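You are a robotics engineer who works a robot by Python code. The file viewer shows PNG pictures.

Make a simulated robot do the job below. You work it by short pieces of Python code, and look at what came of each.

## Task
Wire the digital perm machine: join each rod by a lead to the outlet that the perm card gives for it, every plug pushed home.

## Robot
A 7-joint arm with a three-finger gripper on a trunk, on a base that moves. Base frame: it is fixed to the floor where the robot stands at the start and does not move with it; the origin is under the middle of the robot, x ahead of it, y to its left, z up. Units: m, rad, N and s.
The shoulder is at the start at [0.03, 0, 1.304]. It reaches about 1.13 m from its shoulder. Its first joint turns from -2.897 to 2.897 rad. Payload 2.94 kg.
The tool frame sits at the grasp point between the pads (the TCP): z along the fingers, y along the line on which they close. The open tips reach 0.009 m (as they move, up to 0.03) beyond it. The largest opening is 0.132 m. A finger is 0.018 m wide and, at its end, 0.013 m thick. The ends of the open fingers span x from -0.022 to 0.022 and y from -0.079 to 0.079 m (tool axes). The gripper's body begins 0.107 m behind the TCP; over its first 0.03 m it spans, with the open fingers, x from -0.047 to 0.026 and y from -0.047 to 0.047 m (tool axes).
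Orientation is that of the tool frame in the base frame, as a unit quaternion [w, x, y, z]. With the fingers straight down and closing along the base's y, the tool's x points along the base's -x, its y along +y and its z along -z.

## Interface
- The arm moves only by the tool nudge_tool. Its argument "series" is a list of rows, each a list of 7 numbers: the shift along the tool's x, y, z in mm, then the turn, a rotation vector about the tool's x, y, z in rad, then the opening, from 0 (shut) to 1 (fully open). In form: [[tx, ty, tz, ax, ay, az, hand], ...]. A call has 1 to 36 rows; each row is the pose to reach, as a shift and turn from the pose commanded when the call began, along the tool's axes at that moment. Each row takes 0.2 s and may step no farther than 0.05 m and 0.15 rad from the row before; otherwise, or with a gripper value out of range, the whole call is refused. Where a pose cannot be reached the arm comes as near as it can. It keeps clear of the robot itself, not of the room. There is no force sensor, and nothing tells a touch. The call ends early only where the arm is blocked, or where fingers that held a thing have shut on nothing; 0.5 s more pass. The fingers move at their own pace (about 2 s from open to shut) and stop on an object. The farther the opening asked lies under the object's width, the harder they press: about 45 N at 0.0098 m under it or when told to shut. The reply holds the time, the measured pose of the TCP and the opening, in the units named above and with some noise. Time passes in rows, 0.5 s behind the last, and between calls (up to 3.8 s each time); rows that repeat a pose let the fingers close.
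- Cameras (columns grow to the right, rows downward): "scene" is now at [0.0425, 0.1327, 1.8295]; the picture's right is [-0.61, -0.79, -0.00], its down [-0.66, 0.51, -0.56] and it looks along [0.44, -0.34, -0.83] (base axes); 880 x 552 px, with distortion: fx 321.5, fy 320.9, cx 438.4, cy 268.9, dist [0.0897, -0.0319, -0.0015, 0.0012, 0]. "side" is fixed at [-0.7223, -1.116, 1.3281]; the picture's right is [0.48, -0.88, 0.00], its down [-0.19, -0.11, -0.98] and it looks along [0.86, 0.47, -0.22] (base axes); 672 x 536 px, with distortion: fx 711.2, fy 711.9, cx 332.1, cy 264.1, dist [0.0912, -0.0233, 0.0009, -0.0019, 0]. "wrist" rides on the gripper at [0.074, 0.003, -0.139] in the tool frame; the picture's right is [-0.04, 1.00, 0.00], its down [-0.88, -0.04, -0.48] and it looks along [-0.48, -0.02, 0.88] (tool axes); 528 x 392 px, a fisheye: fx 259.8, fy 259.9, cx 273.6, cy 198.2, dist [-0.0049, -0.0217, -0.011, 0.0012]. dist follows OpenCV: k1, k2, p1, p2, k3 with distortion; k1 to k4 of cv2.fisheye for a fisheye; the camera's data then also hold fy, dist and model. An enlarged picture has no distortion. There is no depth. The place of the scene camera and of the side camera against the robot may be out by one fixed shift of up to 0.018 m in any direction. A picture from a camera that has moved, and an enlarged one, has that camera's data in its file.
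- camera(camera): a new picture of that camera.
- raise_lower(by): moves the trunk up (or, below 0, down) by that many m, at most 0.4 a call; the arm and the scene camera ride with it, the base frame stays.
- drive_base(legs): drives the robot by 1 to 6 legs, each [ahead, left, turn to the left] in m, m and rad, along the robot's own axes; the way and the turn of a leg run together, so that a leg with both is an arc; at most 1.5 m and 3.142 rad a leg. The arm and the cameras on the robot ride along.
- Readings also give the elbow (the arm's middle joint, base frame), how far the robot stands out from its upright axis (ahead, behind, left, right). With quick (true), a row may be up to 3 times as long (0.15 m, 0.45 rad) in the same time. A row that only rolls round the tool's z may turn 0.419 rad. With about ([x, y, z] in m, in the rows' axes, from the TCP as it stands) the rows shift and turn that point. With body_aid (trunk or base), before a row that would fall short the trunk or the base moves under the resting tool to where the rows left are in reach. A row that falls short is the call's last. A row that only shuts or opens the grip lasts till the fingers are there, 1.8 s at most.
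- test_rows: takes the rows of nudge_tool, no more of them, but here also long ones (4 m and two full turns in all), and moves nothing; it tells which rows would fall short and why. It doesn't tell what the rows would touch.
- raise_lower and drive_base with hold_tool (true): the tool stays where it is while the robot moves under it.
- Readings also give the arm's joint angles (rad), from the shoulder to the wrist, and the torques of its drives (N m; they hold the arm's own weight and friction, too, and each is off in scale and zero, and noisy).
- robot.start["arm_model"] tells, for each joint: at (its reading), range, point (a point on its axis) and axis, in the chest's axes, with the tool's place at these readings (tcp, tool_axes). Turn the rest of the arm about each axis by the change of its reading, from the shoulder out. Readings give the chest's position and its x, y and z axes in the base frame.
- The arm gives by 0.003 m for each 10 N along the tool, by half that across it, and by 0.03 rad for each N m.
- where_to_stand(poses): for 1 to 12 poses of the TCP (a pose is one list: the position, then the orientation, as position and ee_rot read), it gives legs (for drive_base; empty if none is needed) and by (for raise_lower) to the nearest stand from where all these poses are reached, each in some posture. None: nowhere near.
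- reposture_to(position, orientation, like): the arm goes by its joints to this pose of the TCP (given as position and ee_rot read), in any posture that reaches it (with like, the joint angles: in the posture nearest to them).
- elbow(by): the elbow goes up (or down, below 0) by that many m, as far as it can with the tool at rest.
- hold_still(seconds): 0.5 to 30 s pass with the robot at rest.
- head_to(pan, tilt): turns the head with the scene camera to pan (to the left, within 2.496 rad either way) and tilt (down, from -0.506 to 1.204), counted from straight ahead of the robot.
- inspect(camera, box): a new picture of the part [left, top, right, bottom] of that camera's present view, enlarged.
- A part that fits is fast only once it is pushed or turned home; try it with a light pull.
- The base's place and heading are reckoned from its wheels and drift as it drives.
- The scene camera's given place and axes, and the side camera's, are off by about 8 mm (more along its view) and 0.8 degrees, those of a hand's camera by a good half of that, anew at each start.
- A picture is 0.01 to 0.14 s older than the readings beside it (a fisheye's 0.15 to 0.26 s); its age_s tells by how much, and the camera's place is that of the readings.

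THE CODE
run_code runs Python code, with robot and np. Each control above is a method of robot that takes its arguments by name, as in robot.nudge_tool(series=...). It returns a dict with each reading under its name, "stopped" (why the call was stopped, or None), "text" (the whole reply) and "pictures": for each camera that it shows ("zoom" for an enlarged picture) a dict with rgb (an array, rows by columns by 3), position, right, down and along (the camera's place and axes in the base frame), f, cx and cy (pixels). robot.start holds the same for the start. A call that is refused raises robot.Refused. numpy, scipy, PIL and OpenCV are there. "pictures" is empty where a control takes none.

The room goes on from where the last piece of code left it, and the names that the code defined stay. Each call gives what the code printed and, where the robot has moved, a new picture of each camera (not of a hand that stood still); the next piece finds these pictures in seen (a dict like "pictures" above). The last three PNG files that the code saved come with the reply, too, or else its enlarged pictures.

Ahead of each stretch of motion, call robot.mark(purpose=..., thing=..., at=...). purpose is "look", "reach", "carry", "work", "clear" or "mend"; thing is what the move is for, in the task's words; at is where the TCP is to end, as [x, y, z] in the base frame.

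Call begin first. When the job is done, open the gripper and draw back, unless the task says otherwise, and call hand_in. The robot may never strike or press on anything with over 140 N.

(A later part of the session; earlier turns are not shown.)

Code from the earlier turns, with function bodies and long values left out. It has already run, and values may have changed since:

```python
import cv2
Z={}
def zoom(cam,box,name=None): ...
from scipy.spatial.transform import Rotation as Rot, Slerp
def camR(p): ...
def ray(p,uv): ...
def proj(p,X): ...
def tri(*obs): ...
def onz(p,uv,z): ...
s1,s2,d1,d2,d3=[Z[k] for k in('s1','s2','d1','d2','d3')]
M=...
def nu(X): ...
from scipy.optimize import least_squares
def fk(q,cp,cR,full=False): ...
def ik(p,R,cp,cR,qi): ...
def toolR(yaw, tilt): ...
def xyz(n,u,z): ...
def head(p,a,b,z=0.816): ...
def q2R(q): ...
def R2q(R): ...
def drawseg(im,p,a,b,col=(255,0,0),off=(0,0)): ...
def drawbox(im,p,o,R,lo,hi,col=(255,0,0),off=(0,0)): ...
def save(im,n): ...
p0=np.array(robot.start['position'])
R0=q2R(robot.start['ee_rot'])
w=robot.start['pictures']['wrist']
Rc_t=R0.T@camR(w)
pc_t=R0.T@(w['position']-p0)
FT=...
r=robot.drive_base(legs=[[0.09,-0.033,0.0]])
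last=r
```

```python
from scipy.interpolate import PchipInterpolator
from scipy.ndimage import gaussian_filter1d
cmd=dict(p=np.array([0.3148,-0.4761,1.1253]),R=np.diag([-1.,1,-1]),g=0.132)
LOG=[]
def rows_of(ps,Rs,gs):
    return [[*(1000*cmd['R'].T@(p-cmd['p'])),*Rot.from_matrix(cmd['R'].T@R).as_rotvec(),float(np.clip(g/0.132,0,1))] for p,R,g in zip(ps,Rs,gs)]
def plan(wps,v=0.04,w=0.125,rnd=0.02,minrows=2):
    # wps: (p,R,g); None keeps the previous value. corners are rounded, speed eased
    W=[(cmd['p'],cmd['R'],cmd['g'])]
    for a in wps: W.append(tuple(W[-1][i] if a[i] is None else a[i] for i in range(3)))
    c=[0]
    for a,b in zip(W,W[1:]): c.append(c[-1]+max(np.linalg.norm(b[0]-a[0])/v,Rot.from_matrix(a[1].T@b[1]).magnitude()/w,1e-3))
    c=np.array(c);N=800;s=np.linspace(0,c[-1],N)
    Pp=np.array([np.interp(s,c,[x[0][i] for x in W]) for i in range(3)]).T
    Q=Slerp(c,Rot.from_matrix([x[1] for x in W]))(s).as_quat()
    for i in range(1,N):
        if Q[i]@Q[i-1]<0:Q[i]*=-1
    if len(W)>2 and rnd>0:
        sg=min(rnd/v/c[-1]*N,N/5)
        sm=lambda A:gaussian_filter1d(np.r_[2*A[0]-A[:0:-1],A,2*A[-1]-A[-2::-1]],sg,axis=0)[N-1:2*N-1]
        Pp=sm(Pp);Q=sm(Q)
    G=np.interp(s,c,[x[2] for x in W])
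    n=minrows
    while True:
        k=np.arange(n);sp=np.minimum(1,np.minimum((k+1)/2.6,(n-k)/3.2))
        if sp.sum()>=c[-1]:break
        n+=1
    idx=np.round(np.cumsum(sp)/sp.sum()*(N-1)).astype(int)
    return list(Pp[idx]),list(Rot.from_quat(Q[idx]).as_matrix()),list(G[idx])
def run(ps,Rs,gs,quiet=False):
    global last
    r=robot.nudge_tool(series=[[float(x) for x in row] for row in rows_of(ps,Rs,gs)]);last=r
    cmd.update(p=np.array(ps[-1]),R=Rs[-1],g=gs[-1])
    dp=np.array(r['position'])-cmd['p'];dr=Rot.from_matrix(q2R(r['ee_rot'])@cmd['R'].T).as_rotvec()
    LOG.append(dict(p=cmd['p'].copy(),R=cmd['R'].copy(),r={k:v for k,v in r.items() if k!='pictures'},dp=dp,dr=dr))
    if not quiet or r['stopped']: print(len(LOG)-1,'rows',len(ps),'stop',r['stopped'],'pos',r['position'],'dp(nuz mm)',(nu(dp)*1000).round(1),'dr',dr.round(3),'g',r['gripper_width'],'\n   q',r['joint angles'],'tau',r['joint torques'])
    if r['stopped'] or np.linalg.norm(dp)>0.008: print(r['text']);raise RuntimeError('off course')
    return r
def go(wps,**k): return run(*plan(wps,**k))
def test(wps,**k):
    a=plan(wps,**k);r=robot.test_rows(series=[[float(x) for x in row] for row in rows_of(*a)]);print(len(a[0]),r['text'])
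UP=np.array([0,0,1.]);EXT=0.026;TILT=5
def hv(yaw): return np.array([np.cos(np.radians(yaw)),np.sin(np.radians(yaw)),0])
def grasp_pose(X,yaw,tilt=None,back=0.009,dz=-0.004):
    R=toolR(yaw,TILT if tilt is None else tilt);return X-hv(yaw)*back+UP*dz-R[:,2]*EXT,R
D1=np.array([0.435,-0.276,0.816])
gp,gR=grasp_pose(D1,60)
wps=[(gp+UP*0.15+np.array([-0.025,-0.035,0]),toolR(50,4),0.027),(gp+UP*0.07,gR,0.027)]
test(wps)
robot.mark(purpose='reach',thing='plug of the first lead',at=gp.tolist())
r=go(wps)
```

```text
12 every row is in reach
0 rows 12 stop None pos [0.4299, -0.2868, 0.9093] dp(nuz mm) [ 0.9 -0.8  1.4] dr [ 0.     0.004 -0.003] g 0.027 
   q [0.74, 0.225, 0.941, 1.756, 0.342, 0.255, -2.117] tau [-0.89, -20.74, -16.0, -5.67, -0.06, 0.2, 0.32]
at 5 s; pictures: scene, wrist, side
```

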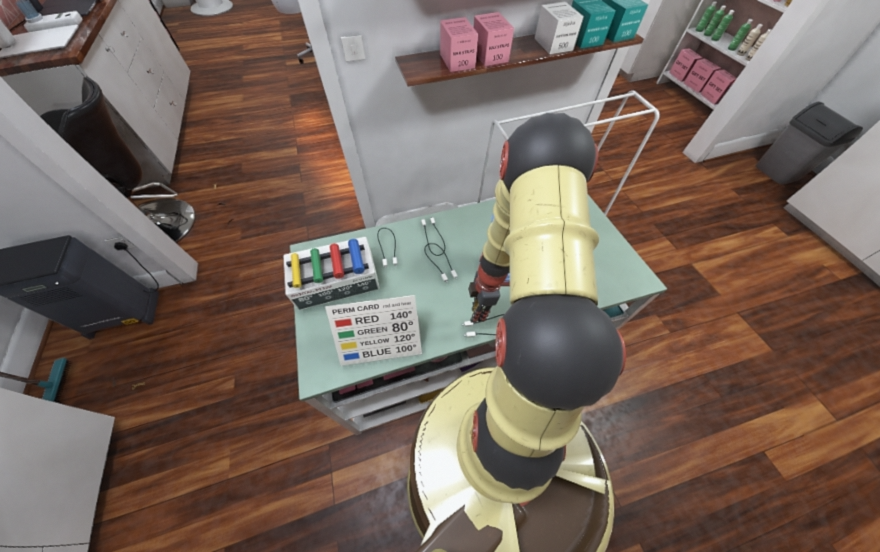

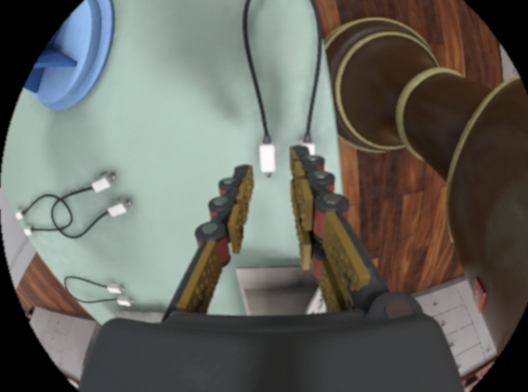

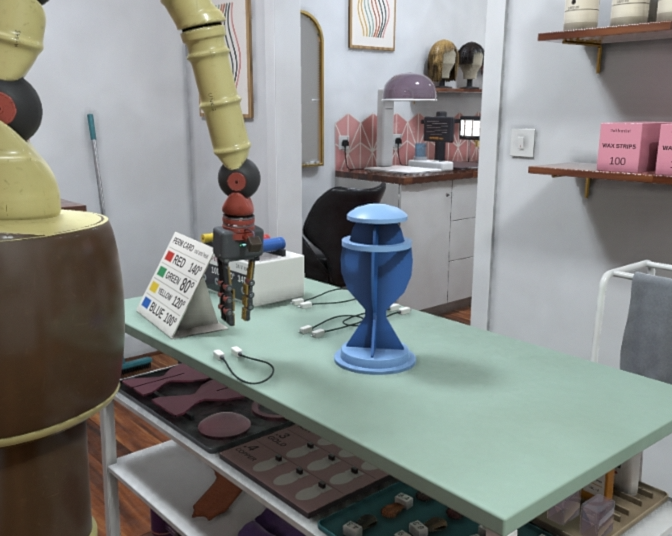

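```python
def zz(cam,box,name,scale=1.0,show=True):
    p=zoom(cam,box,name);p['k']=len(LOG)-1;p['cam']=cam
    if show: save(cv2.resize(p['rgb'],None,fx=scale,fy=scale,interpolation=cv2.INTER_CUBIC),name+'.png')
    return p
zz('wrist',[232,125,320,213],'w2',2);zz('side',[190,285,290,365],'d6',1.5);zz('scene',[440,275,530,340],'s4')
zz('wrist',[70,150,158,238],'w2b',show=False);zz('wrist',[75,250,163,338],'w2a',show=False);zz('side',[180,215,300,335],'d7',show=False)
```

```text
at 5 s; pictures: w2.png, d6.png, s4.png
```

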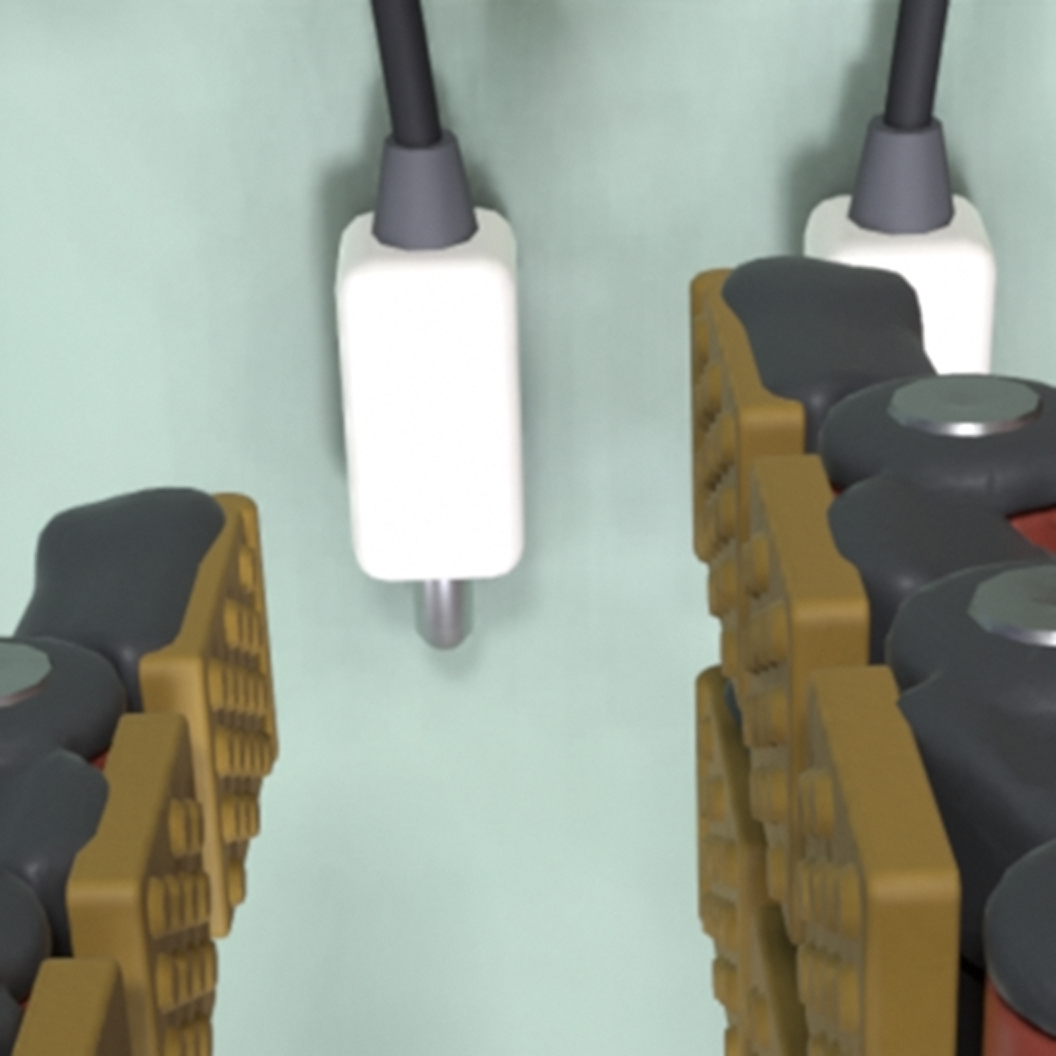

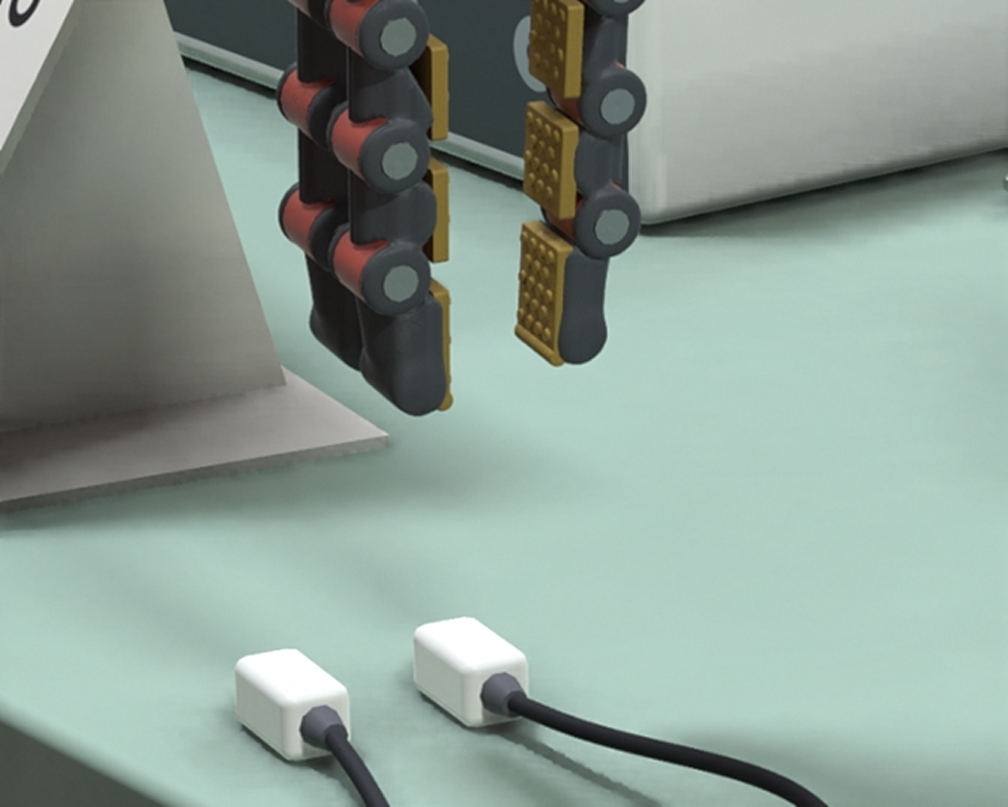

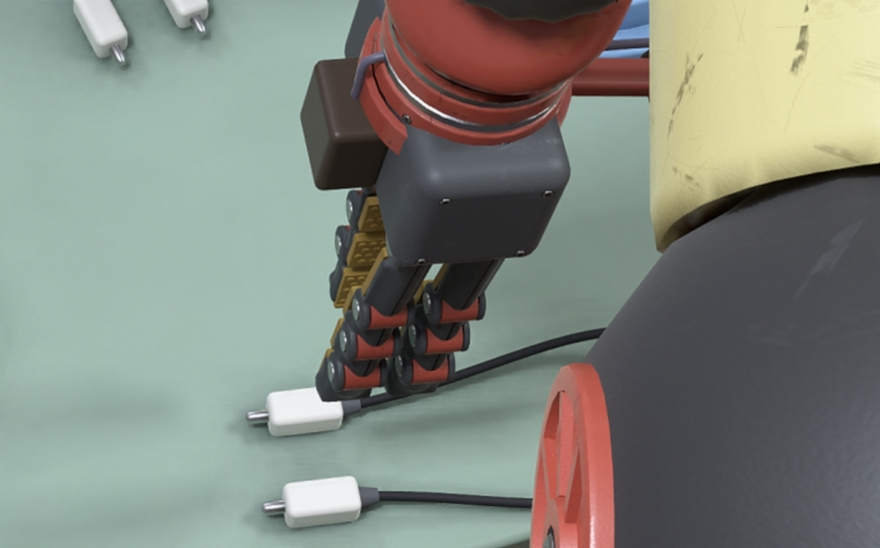

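```python
for k in('w2b','w2a','d7'): save(cv2.resize(Z[k]['rgb'],None,fx=2 if k[0]=='w' else 1.5,fy=2 if k[0]=='w' else 1.5,interpolation=cv2.INTER_CUBIC),k+'.png')
```

```text
at 5 s; pictures: w2b.png, w2a.png, d7.png
```

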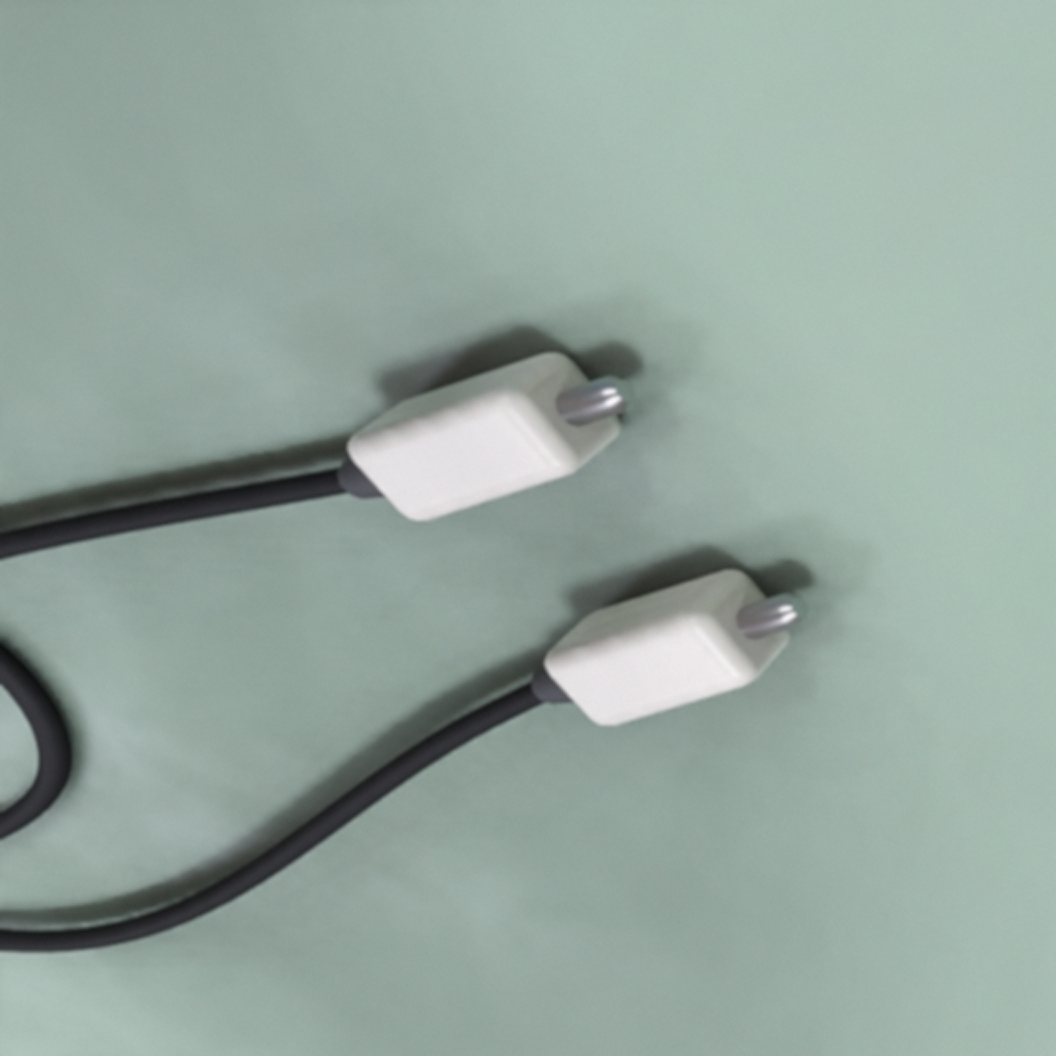

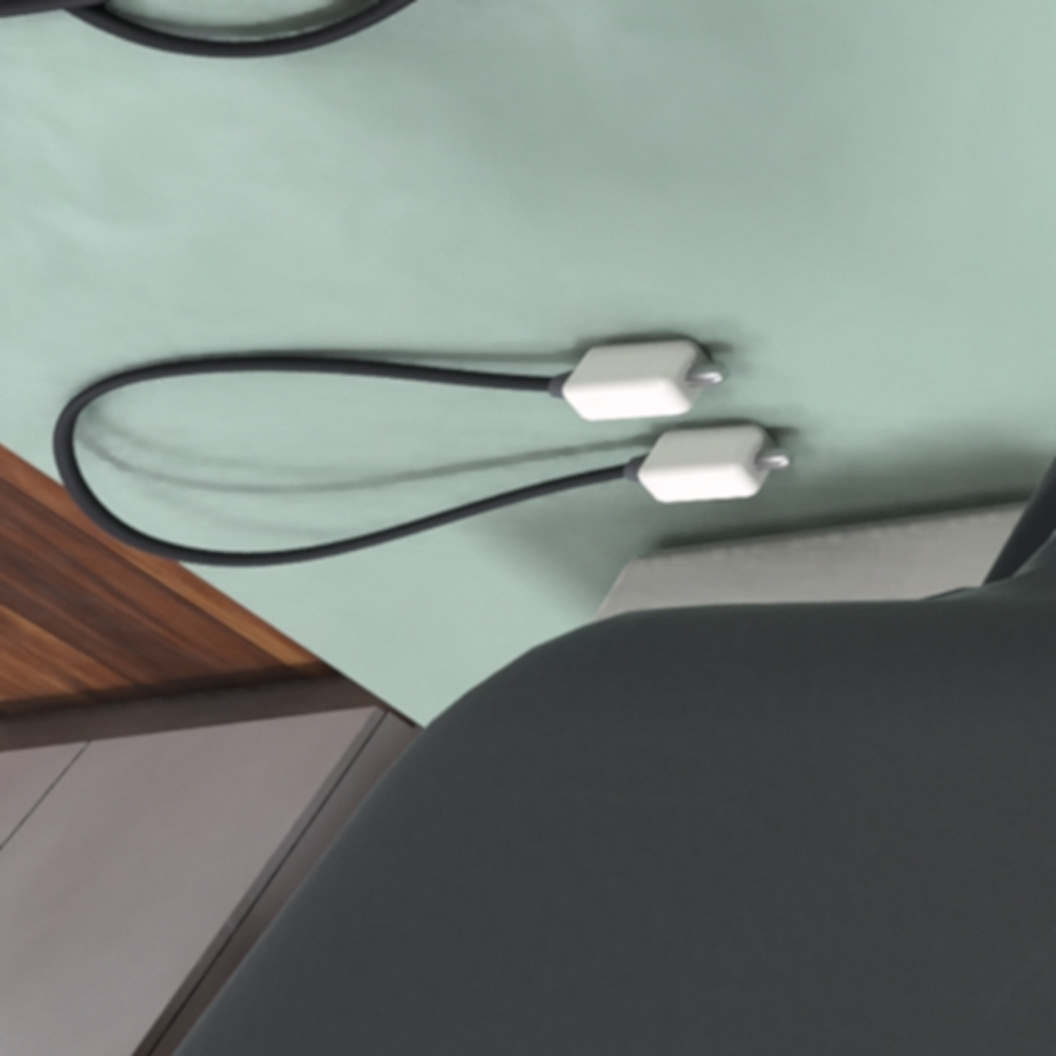

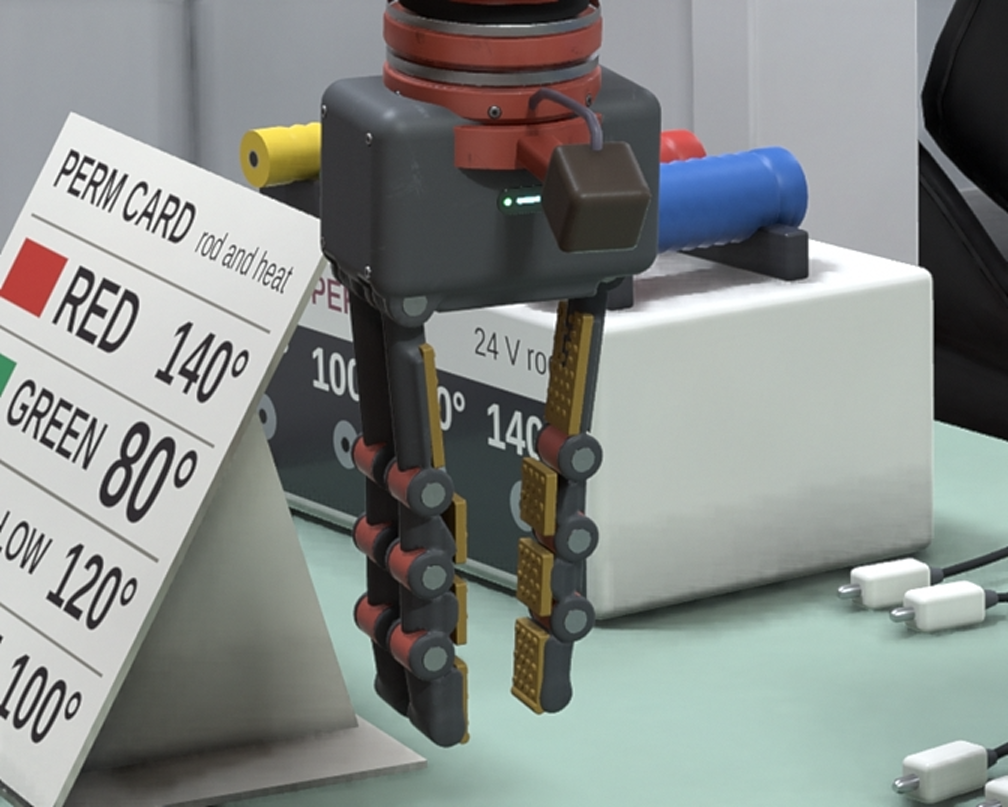

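```python
from scipy.sparse import lil_matrix
# stops: 'S0' start (before drive), 'S1' after drive, ints = LOG index
STOP={'S0':dict(pm=p0,Rm=R0,pc=None),'S1':dict(pm=np.array([0.3134,-0.4763,1.1261]),Rm=q2R([0.001,0.001,1,0]),pc=np.array([0.3148,-0.4761,1.1253]),Rc=np.diag([-1.,1,-1]))}
for k in('s1','s2','sBC','sD','f3'):Z[k].update(cam='scene',k='S0')
for k in('d1','d2','d3','d4','d5'):Z[k].update(cam='side',k='S0')
for k in('w0','f1','f2'):Z[k].update(cam='wrist',k='S0')
Z['w1'].update(cam='wrist',k='S1');Z['s3'].update(cam='scene',k='S1');Z['w1m'].update(cam='wrist',k='S1')
WP0=np.array([0.074,0.0035,-0.139]);WR0=camR(dict(right=[-0.044,0.999,0.001],down=[-0.878,-0.038,-0.477],along=[-0.477,-0.022,0.879]))
OBS=[]
def ob(name,img,uv,s=1.0,sig=1.0): OBS.append((name,img,(np.array(uv,float)+0.5)/s-0.5,sig))
for k in('Y','G','R','B','o100','o120','o140'): ob(k,'s1',M[k][0][1]);ob(k,'d1',M[k][1][1])
for k in('cardTL','cardTR'): ob(k,'s1',M[k][0][1],sig=2);ob(k,'d3',M[k][1][1],sig=2)
ob('o80','s1',(272,423))
for k,uv in dict(Y=(215.5,373),G=(348,340),R=(478,307.5),B=(604.5,275.5),o80=(289,477.5),o100=(410.5,446.5),o120=(529.5,415.5),o140=(645.5,385.5),A1t=(775,252),A2t=(841,242),cardTL=(391,502)).items(): ob(k,'s3',uv)
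for n,l in dict(B1t=[('sBC',(470.5,525),1),('w2b',(783,611),2),('w1',(263,79),1),('w0',(225,350),1),('d2',(93,326),1),('s4',(121,59),1)],
 B2t=[('sBC',(543,499),1),('w2b',(608,398),2),('w1',(183,65),1),('w0',(184.5,343),1),('d2',(152,344),1),('s4',(201,29),1)],
 A1t=[('s1',(634.5,264),1),('w2a',(780,459),2),('d1',(533,427),1),('d2',(53,188),1)],
 A2t=[('s1',(683.5,257),1),('w2a',(712,374),2),('d1',(570,444),1),('d2',(91,205),1),('w1',(438,339),1)],
 D1t=[('sD',(115,256),1),('w2',(444,623),2),('s4',(253,418),1),('w0',(324,191),1)],
 D1r=[('sD',(264,238),1),('w2',(418,138),2),('d6',(516,702),1.5),('s4',(359,405),1),('w0',(279,167.5),1)],
 D2r=[('sD',(287,359),1),('w2',(909,121),2),('d6',(333,737),1.5),('s4',(378,496),1)],
 T_thR=[('w2',(255,497),2),('d6',(556,365),1.5)],T_thF=[('w2',(278,768),2),('d6',(515,333),1.5)],T_f1=[('w2',(692,274),2),('d6',(452,408),1.5)],T_f2=[('w2',(695,556),2)],T_f3=[('w2',(697,672),2)],T_f4=[('w2',(701,925),2)],
 T_kf=[('w2',(963,400),2),('d6',(399,284),1.5)],T_kt=[('d6',(614,228),1.5)],T_kfo=[('f2',(333,163),1),('d4',(269,639),1.5)],T_kto=[('f1',(221,206),1),('d4',(727,675),1.5)],
 T_thRo=[('f1',(403,120),1)],T_thFo=[('f1',(430,226),1)],T_f1o=[('f2',(137,102),1),('d4',(308,739),1.5)],T_f2o=[('f2',(120,218),1)],T_f3o=[('f2',(111,271),1)],T_f4o=[('f2',(97,373),1),('d4',(396,720),1.5)],
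 T_sTFp=[('s4',(445,201),1),('f3',(517,62),1),('d7',(325,108),1.5)],T_sTRp=[('s4',(548,194),1),('d7',(369,139),1.5)],T_sBFp=[('s4',(422,261),1),('f3',(479,140),1),('d7',(325,238),1.5)],T_sBRp=[('s4',(520,253),1),('d7',(369,272),1.5)],
 T_sTRm=[('d5',(756,246),1.5)],T_sTFm=[('d5',(880,242),1.5)],T_sBRm=[('d5',(761,513),1.5)],T_sBFm=[('d5',(884,501),1.5)]).items():
    for img,uv,s in l: ob(n,img,uv,s,1.5)
V=dict(wrist=np.zeros(6),scene=np.zeros(6),side=np.zeros(6),scene0=np.zeros(6),drift=np.zeros(3),coff=np.zeros(6),
  fing=np.array([0.0085,0.013,0.0135,0.028,0.066,0.009]),kn=np.array([0.011,0.01,0.025]),scr=np.array([0.018,0.047,-0.158,-0.118]))
def toolpt(n,V):
    hw,cx,y,z,yo,zo=V['fing'];n=n[2:]
    if n[0]=='s':
        a,b,t,bt=V['scr'];return np.array([a if n[2]=='R' else -a,b if n[3]=='p' else -b,t if n[1]=='T' else bt])
    if n[-1]=='o': y,z,n=yo,zo,n[:-1]
    kx,ky,kz=V['kn']
    return np.array(dict(thR=(hw,-y,z),thF=(-hw,-y,z),f1=(cx+hw,y,z),f2=(cx-hw,y,z),f3=(-cx+hw,y,z),f4=(-cx-hw,y,z),kf=(cx+kx,y+ky,z-kz),kt=(kx,-y-ky,z-kz))[n])
rv=lambda v:cv2.Rodrigues(np.array(v,float))[0]
lg=lambda R:Rot.from_matrix(R).as_rotvec()
def stopinfo(k):
    if k not in STOP: L=LOG[k];STOP[k]=dict(pm=np.array(L['r']['position']),Rm=q2R(L['r']['ee_rot']),pc=L['p'],Rc=L['R'])
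    return STOP[k]
def drifted(p,R,V):
    d=V['drift'];Rd=rv([0,0,d[2]]);return Rd@p+[d[0],d[1],0],Rd@R
def toolpose(k,V):
    S=stopinfo(k);x=V.get(('st',k))
    if x is None: return S['pc']+V['coff'][:3],rv(V['coff'][3:])@S['Rc']
    p,R=S['pm']+x[:3],rv(x[3:])@S['Rm']
    return drifted(p,R,V) if k=='S0' else (p,R)
SC1=(np.array(Z['s3']['position']),camR(Z['s3']));SC0=(np.array(s1['position']),camR(s1));SD=(np.array(d1['position']),camR(d1))
def campose(p,V,tp=None):
    c=p['cam'];x=V[c]
    if c=='wrist':
        a,R=tp or toolpose(p['k'],V);o,Rc=a+R@WP0,R@WR0
    elif c=='side': o,Rc=SD
    elif p['k']=='S0': o,Rc=drifted(SC0[0]+V['scene0'][:3],rv(V['scene0'][3:])@SC0[1],V)
    else: o,Rc=SC1
    return o+Rc@x[:3],Rc@rv(x[3:])
def cal(p,tp=None):
    if isinstance(p,str):p=Z[p]
    o,R=campose(p,V,tp);q=dict(p);q.update(position=o,right=R[:,0],down=R[:,1],along=R[:,2]);return q
def pr(p,o,R,X):
    c=(X-o)@R;return np.array([c[0]/c[2]*p['f']+p['cx'],c[1]/c[2]*p['f']+p['cy']]),c[2]/np.linalg.norm(c)
EXTRA=[]
def BA(verbose=True):
    for n in {o[0] for o in OBS}:
        if not n.startswith(('T_','H_')) and n not in V:
            l=[(cal(i),uv) for m,i,uv,_ in OBS if m==n];V[n]=tri(*l)[0]
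    wp={}
    for n,i,_,_ in OBS:
        if Z[i]['cam']=='wrist' or n.startswith(('T_','H_')): V.setdefault(('st',Z[i]['k']),np.zeros(6))
        if Z[i]['cam']=='wrist': wp[Z[i]['k']]=Z[i]
    keys=list(V);ix=np.cumsum([0]+[len(V[k]) for k in keys])
    def un(x): return {k:x[a:b] for k,a,b in zip(keys,ix,ix[1:])}
    def res(x):
        v=un(x);out=[];cc={};tt={}
        for n,i,uv,sg in OBS:
            p=Z[i]
            if i not in cc: cc[i]=campose(p,v)
            if n.startswith(('T_','H_')):
                if i not in tt: tt[i]=toolpose(p['k'],v)
                X=tt[i][0]+tt[i][1]@(toolpt(n,v) if n[0]=='T' else v[n])
            else: X=v[n]
            a,cs=pr(p,*cc[i],X);out.append((a-uv)/sg)
        six=lambda a,b:np.array([a]*3+[b]*3)
        out+=[v['wrist']/six(.004,.007),v['scene']/six(.013,.012),v['side']/six(.013,.012),v['scene0']/six(.001,.002),v['drift']/[.003,.003,.004],v['coff']/six(.001,.002),
          (v['fing']-[0.0085,0.013,0.0135,0.028,0.066,0.0085])/[.0005,.0003,.001,.003,.001,.0005],(v['kn']-[0.011,0.01,0.025])/.01,(v['scr']-[0.018,0.0473,-0.158,-0.118])/[.01,.0006,.01,.01]]
        for k in keys:
            if isinstance(k,tuple):
                S=stopinfo(k[1]);out.append(v[k]/six(.0009,.003))
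                if S['pc'] is not None: out.append((np.r_[S['pm']+v[k][:3]-S['pc'],lg(rv(v[k][3:])@S['Rm']@S['Rc'].T)]-v['coff'])/six(.0007,.003))
        for f in EXTRA: out.append(np.atleast_1d(f(v)))
        return np.concatenate(out)
    s=least_squares(res,np.concatenate([V[k] for k in keys]),x_scale=1e-3,loss='soft_l1',f_scale=2,max_nfev=25)
    V.update(un(s.x.copy()));C=np.sqrt(np.diag(np.linalg.pinv(s.jac.T@s.jac)));SG=un(C)
    e=s.fun[:2*len(OBS)].reshape(-1,2);print('rms',np.sqrt((e**2).mean()))
    for o,ee in zip(OBS,e):
        if np.abs(ee).max()>2.2: print('  out',o[0],o[1],ee)
    if verbose:
        for k in keys: print(k,(nu(V[k]) if len(V[k])==3 and k not in('drift','kn') and not k.startswith('H_') else V[k]),'+-',(SG[k]*1000).round(1))
    return SG
import time;t=time.time();SG=BA();print(time.time()-t)
```

```text
Traceback (most recent call last):
  File "code14", line 68, in BA
    l=[(cal(i),uv) for m,i,uv,_ in OBS if m==n];V[n]=tri(*l)[0]
        ~~~^^^
  File "code14", line 61, in cal
    o,R=campose(p,V,tp);q=dict(p);q.update(position=o,right=R[:,0],down=R[:,1],along=R[:,2]);return q
        ~~~~~~~^^^^^^^^
  File "code14", line 54, in campose
    a,R=tp or toolpose(p['k'],V);o,Rc=a+R@WP0,R@WR0
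              ~~~~~~~~^^^^^^^^^^
  File "code14", line 47, in toolpose
    if x is None: return S['pc']+V['coff'][:3],rv(V['coff'][3:])@S['Rc']
                         ~~~~~~~^~~~~~~~~~~~~~
TypeError: unsupported operand type(s) for +: 'NoneType' and 'float'
at 5 s; pictures: none, as the robot has not moved
```

```python
V[('st','S0')]=np.zeros(6)
t=time.time();SG=BA();print(time.time()-t)
```

```text
rms 0.5627074167138351
wrist [ 0.0016  0.0015 -0.0076  0.0015 -0.0026  0.0006] +- [0.4 0.5 1.  2.6 2.3 1.1]
scene [ 0.0004 -0.007  -0.0017  0.0037 -0.001   0.0031] +- [3.1 2.5 4.1 2.3 3.  2.6]
side [ 0.0091  0.0149 -0.0036  0.0059  0.0046 -0.0052] +- [3.6 4.1 5.5 2.9 2.5 2.3]
scene0 [-0.0006 -0.      0.0012  0.     -0.0007 -0.0015] +- [0.9 0.9 0.9 1.1 1.1 1.6]
drift [-0.0025  0.0011 -0.0007] +- [1.4 1.4 1.9]
coff [-0.0003 -0.0004  0.0007  0.0001  0.0008 -0.0011] +- [0.7 0.6 0.6 1.6 1.7 1.7]
fing [0.0091 0.0131 0.0137 0.0289 0.0665 0.0086] +- [0.1 0.1 0.1 0.6 0.4 0.5]
kn [0.0106 0.0124 0.0287] +- [0.2 0.2 0.4]
scr [ 0.0171  0.0464 -0.1611 -0.1209] +- [0.2 0.4 0.9 0.8]
R [0.7422 0.2724 0.9499] +- [2.2 1.8 2. ]
o80 [0.7455 0.403  0.8377] +- [ 9.6  2.3 12.8]
Y [0.7432 0.4025 0.9504] +- [2.6 2.2 2.4]
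G [0.7425 0.3375 0.9503] +- [2.3 2.  2.2]
A1t [0.8318 0.1182 0.8077] +- [2.1 1.5 1.9]
o100 [0.7431 0.3372 0.8399] +- [2.3 2.  2.3]
cardTL [0.6145 0.318  0.9956] +- [2.3 1.9 2.6]
B [0.7417 0.2075 0.9498] +- [2.  1.6 1.9]
('st', 'S0') [ 0.0003  0.0001 -0.     -0.0017 -0.0037  0.0005] +- [0.8 0.8 0.8 2.4 2.4 2.5]
B1t [ 0.6942 -0.0864  0.8071] +- [1.3 1.  1.5]
D2r [ 0.4657 -0.1186  0.8067] +- [0.8 0.8 1.1]
D1t [ 0.5136 -0.0818  0.8074] +- [0.9 0.8 1.3]
o140 [0.742  0.2073 0.8396] +- [2.  1.6 1.9]
o120 [0.7426 0.272  0.8399] +- [2.2 1.8 2.1]
D1r [ 0.5055 -0.1262  0.8069] +- [0.8 0.8 1.2]
A2t [0.8267 0.0788 0.8078] +- [2.  1.4 1.8]
B2t [ 0.698  -0.1256  0.8071] +- [1.3 0.9 1.4]
cardTR [0.5692 0.0614 0.9945] +- [1.8 1.5 1.9]
('st', 0) [-0.0008  0.0004 -0.0003  0.0008 -0.001   0.0006] +- [0.7 0.7 0.7 2.  2.  1.9]
('st', 'S1') [ 0.0008 -0.0001 -0.0001 -0.0007  0.0021  0.0001] +- [0.7 0.7 0.7 2.1 2.  1.9]
3.0350711345672607
at 5 s; pictures: none, as the robot has not moved
```

```python
def plugframe(t,r):
    f=(t-r);f[2]=0;f/=np.linalg.norm(f);return np.array([f,np.cross(UP,f),UP]).T
Fp=plugframe(V['D1t'],V['D1r']);print(np.degrees(np.arctan2(Fp[1,0],Fp[0,0])))
def onplane(p,uv,o,n):
    a,d=ray(p,uv);return a+d*((o-a)@n)/(d@n)
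c=cal('w2');zt=V['D1t'][2]
for nm,uv,dz in [('tip',(444,650),0),('pinL',(416,610),0),('pinR',(472,610),0),('front',(440,580),.0065),('rear top',(427,262),.0068),('rear bot',(490,209),-.0065),('L',(342,400),.005),('R',(520,400),.005),('relL',(371,230),0),('relR',(478,227),0)]:
    print(nm,(onz(c,(np.array(uv)+.5)/2-.5,zt+dz)-V['D1t'])@Fp*1000)
ims=[]
for k,sc_ in(('w2',2),('d6',6),('sD',4)):
    c=cal(k);im=cv2.resize(c['rgb'],None,fx=sc_,fy=sc_,interpolation=cv2.INTER_CUBIC);c=dict(c,f=c['f']*sc_,cx=(c['cx']+.5)*sc_-.5,cy=(c['cy']+.5)*sc_-.5)
    drawbox(im,c,V['D1t'],Fp,(-.0372,-.0075,-.0075),(-.0072,.0075,.0075))
    u,v=proj(c,V['D1t']-Fp[:,0]*.02)[0].astype(int);ims.append(im[v-280:v+280,u-340:u+340])
save(np.hstack(ims),'a.png')
```

```text
59.595858829784
tip [ 2.8978 -0.257   0.    ]
pinL [-1.34   -2.5797  0.    ]
pinR [-1.1178  2.4914  0.    ]
front [-7.6911  0.009   6.5   ]
rear top [-37.2048   0.4865   6.8   ]
rear bot [-36.4869   5.6619  -6.5   ]
L [-24.4453  -7.4789   5.    ]
R [-23.7881   7.6476   5.    ]
relL [-37.5389  -4.3139   0.    ]
relR [-37.4149   4.6809   0.    ]
at 5 s; pictures: none, as the robot has not moved
```

View /workdir/runs/start0/a.png

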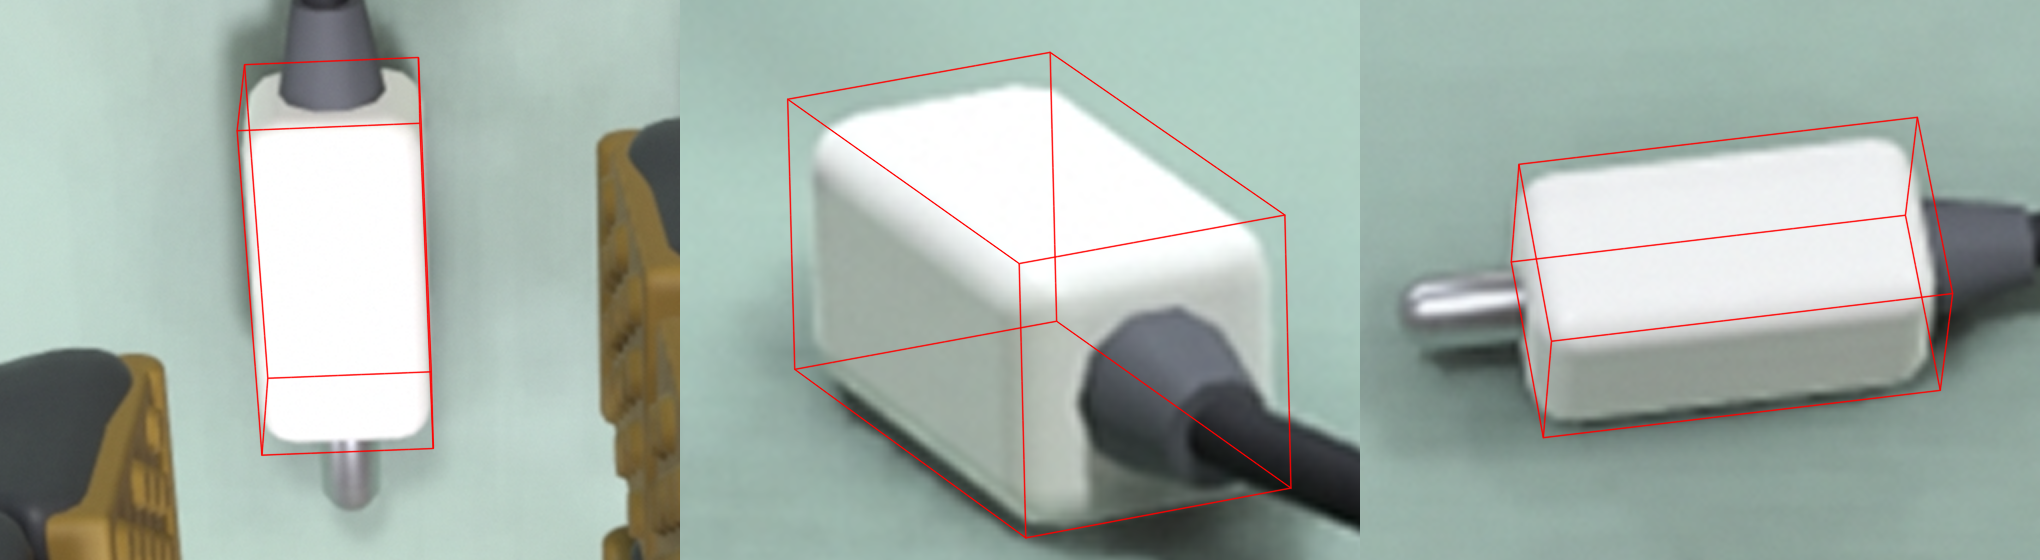

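```python
EXT=0.029
def tocmd(p,R): return p-V['coff'][:3],rv(V['coff'][3:]).T@R
Xc=V['D1t']-Fp[:,0]*0.0223;Xc[2]=0.8073
gp,gR=tocmd(*grasp_pose(Xc,59.4,back=0.0085))
r=go([(gp,gR,0.027)],v=0.03)
def up(k,s):
    c=cal(k) if isinstance(k,str) else k
    return cv2.resize(c['rgb'],None,fx=s,fy=s,interpolation=cv2.INTER_CUBIC),dict(c,f=c['f']*s,cx=(c['cx']+.5)*s-.5,cy=(c['cy']+.5)*s-.5)
WB=[228,140,316,228]
zz('wrist',WB,'w3',2);zz('side',[190,300,290,380],'d8',1.5)
```

```text
1 rows 5 stop None pos [0.439, -0.2806, 0.8329] dp(nuz mm) [0.9 1.2 1.4] dr [ 0.003  0.005 -0.004] g 0.027 
   q [0.716, 0.346, 1.087, 1.56, 0.482, 0.185, -2.227] tau [-1.7, -22.49, -15.19, -4.59, -0.05, 0.22, 0.29]
at 6 s; pictures: scene, wrist, side, w3.png, d8.png
```

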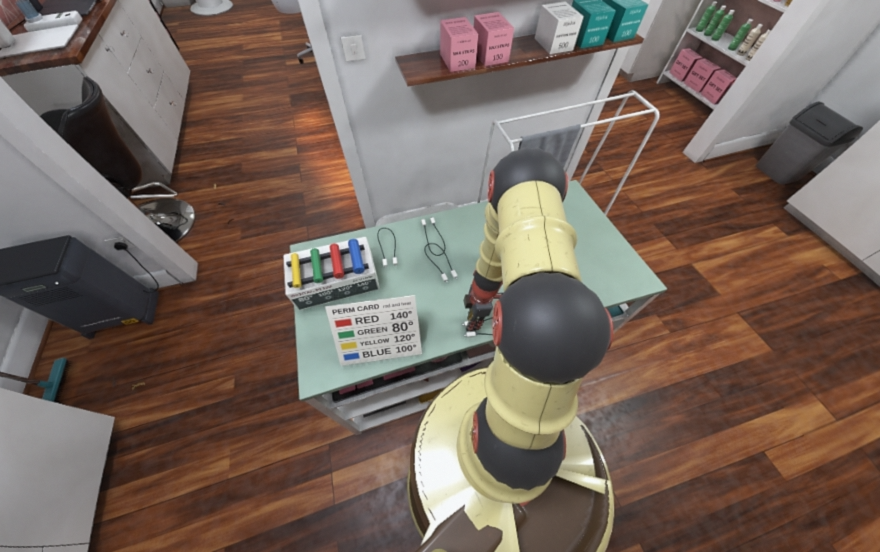

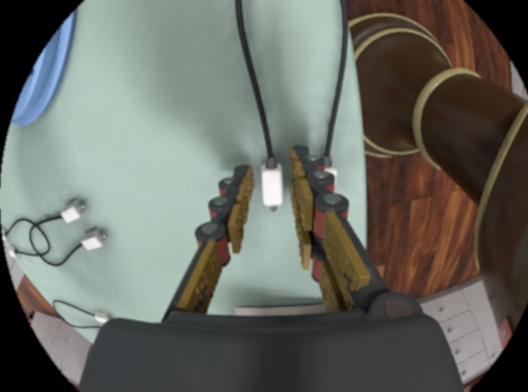

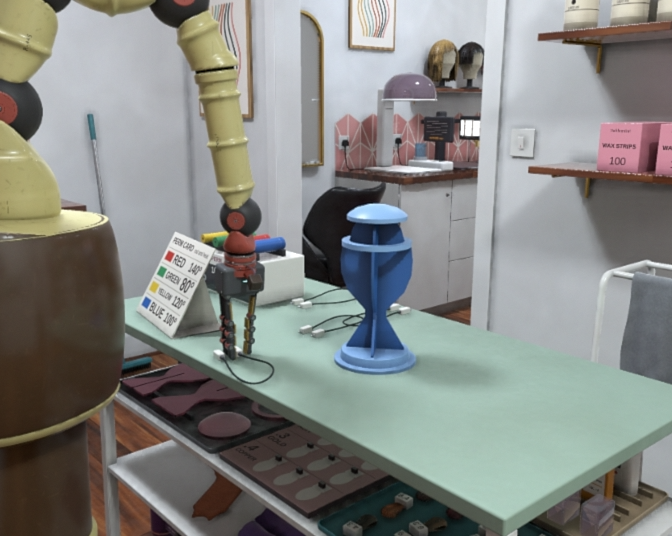

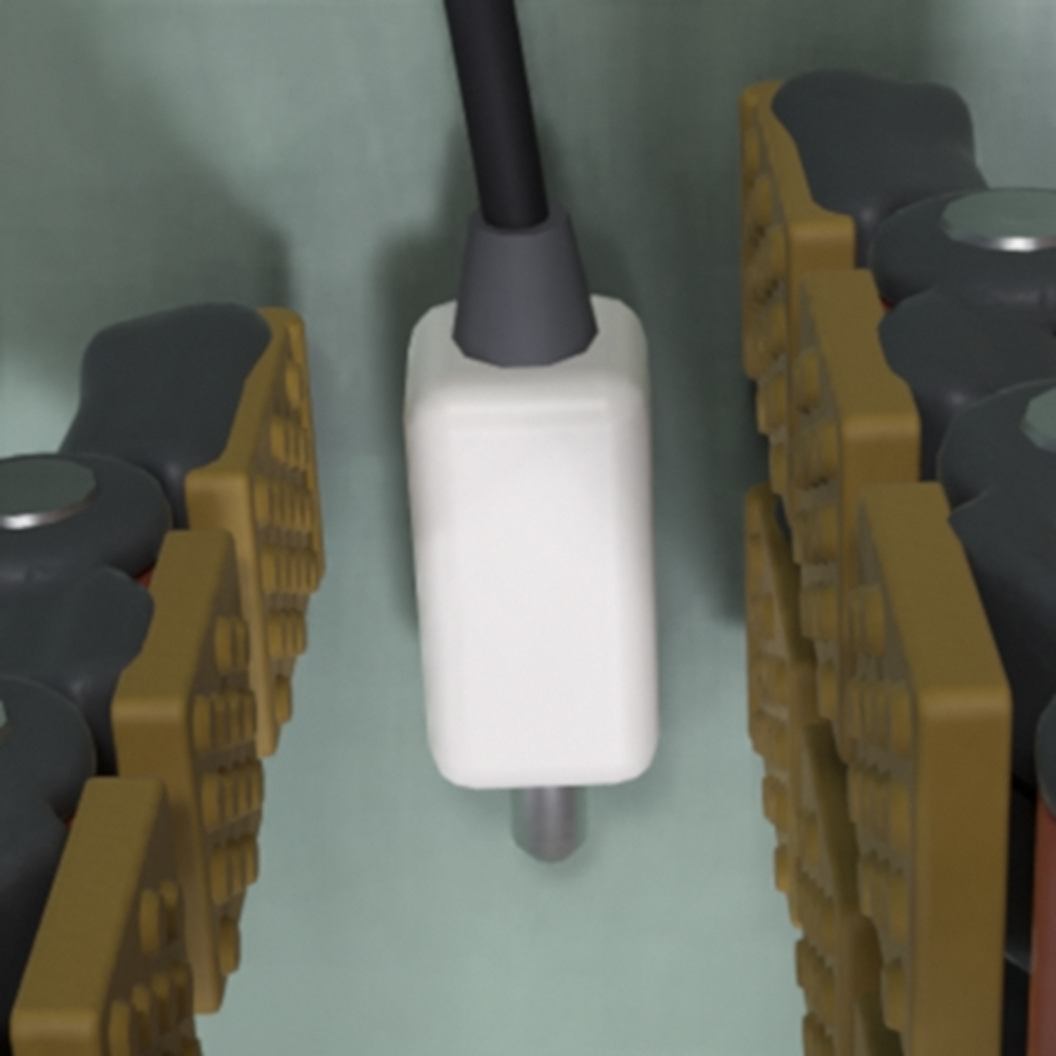

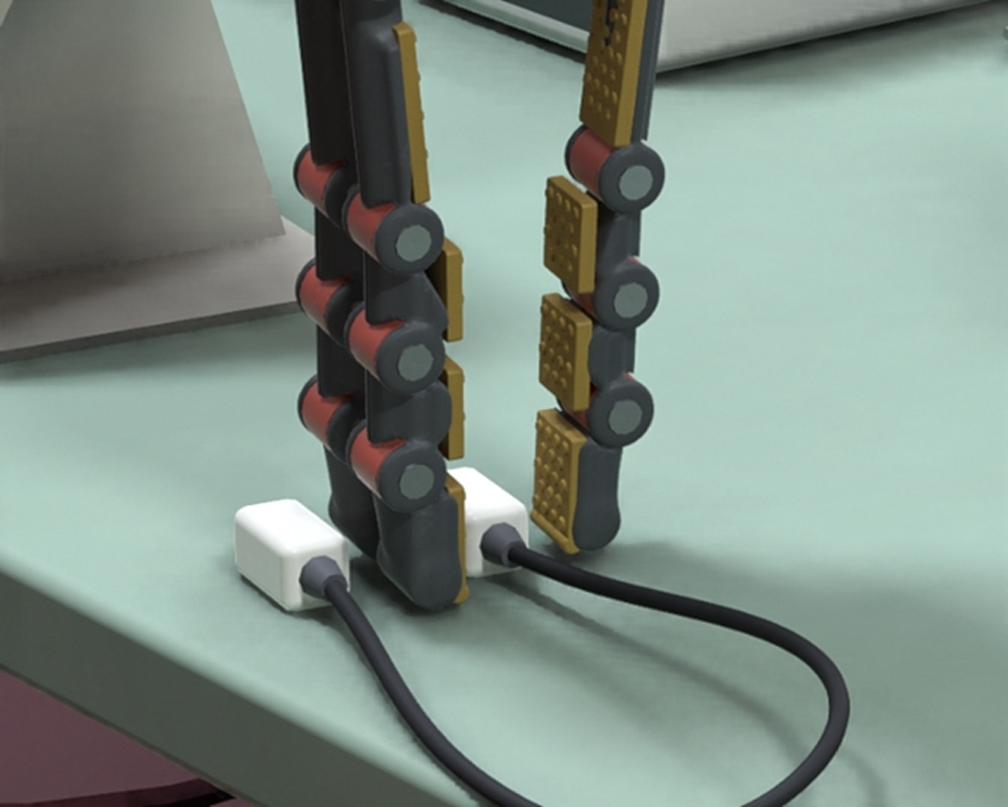

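```python
ob('D1t','w3',(549,825),2,1);ob('D1r','w3',(517,216),2,1.5)
ob('T_kf','d8',(416,482),1.5);ob('T_kt','d8',(626,414),1.5);ob('T_thR','d8',(571,553),1.5,1.5);ob('T_f1','d8',(468,602),1.5,1.5)
SG=BA(False)
tp,tR=toolpose(1,V);print('tip in tool',tR.T@(V['D1t']-tp),'rel',tR.T@(V['D1r']-tp),V['coff'],V['D1t'])
GRIP=0.007
r=run([cmd['p']]*2,[cmd['R']]*2,[GRIP]*2)
zz('wrist',WB,'w4',2);zz('side',[190,300,290,380],'d9',1.5);zz('scene',[440,290,510,340],'s5')
```

```text
rms 0.6925935071830888
  out D1t w2 [-1.1866 -3.0251]
  out T_thF w2 [-0.6384 -2.2027]
  out T_thR d8 [-3.289  -1.0685]
tip in tool [-0.0282  0.      0.029 ] rel [0.0165 0.0003 0.0241] [-0.     -0.0001  0.0009  0.0004  0.0013 -0.0014] [ 0.4542 -0.2542  0.8061]
2 rows 2 stop None pos [0.439, -0.2808, 0.833] dp(nuz mm) [1.  1.  1.5] dr [ 0.002  0.007 -0.004] g 0.0152 
   q [0.717, 0.349, 1.082, 1.562, 0.475, 0.188, -2.222] tau [-1.12, -22.02, -15.61, -4.39, -0.09, 0.21, 0.35]
at 8 s; pictures: scene, wrist, side, w4.png, d9.png, s5.png
```

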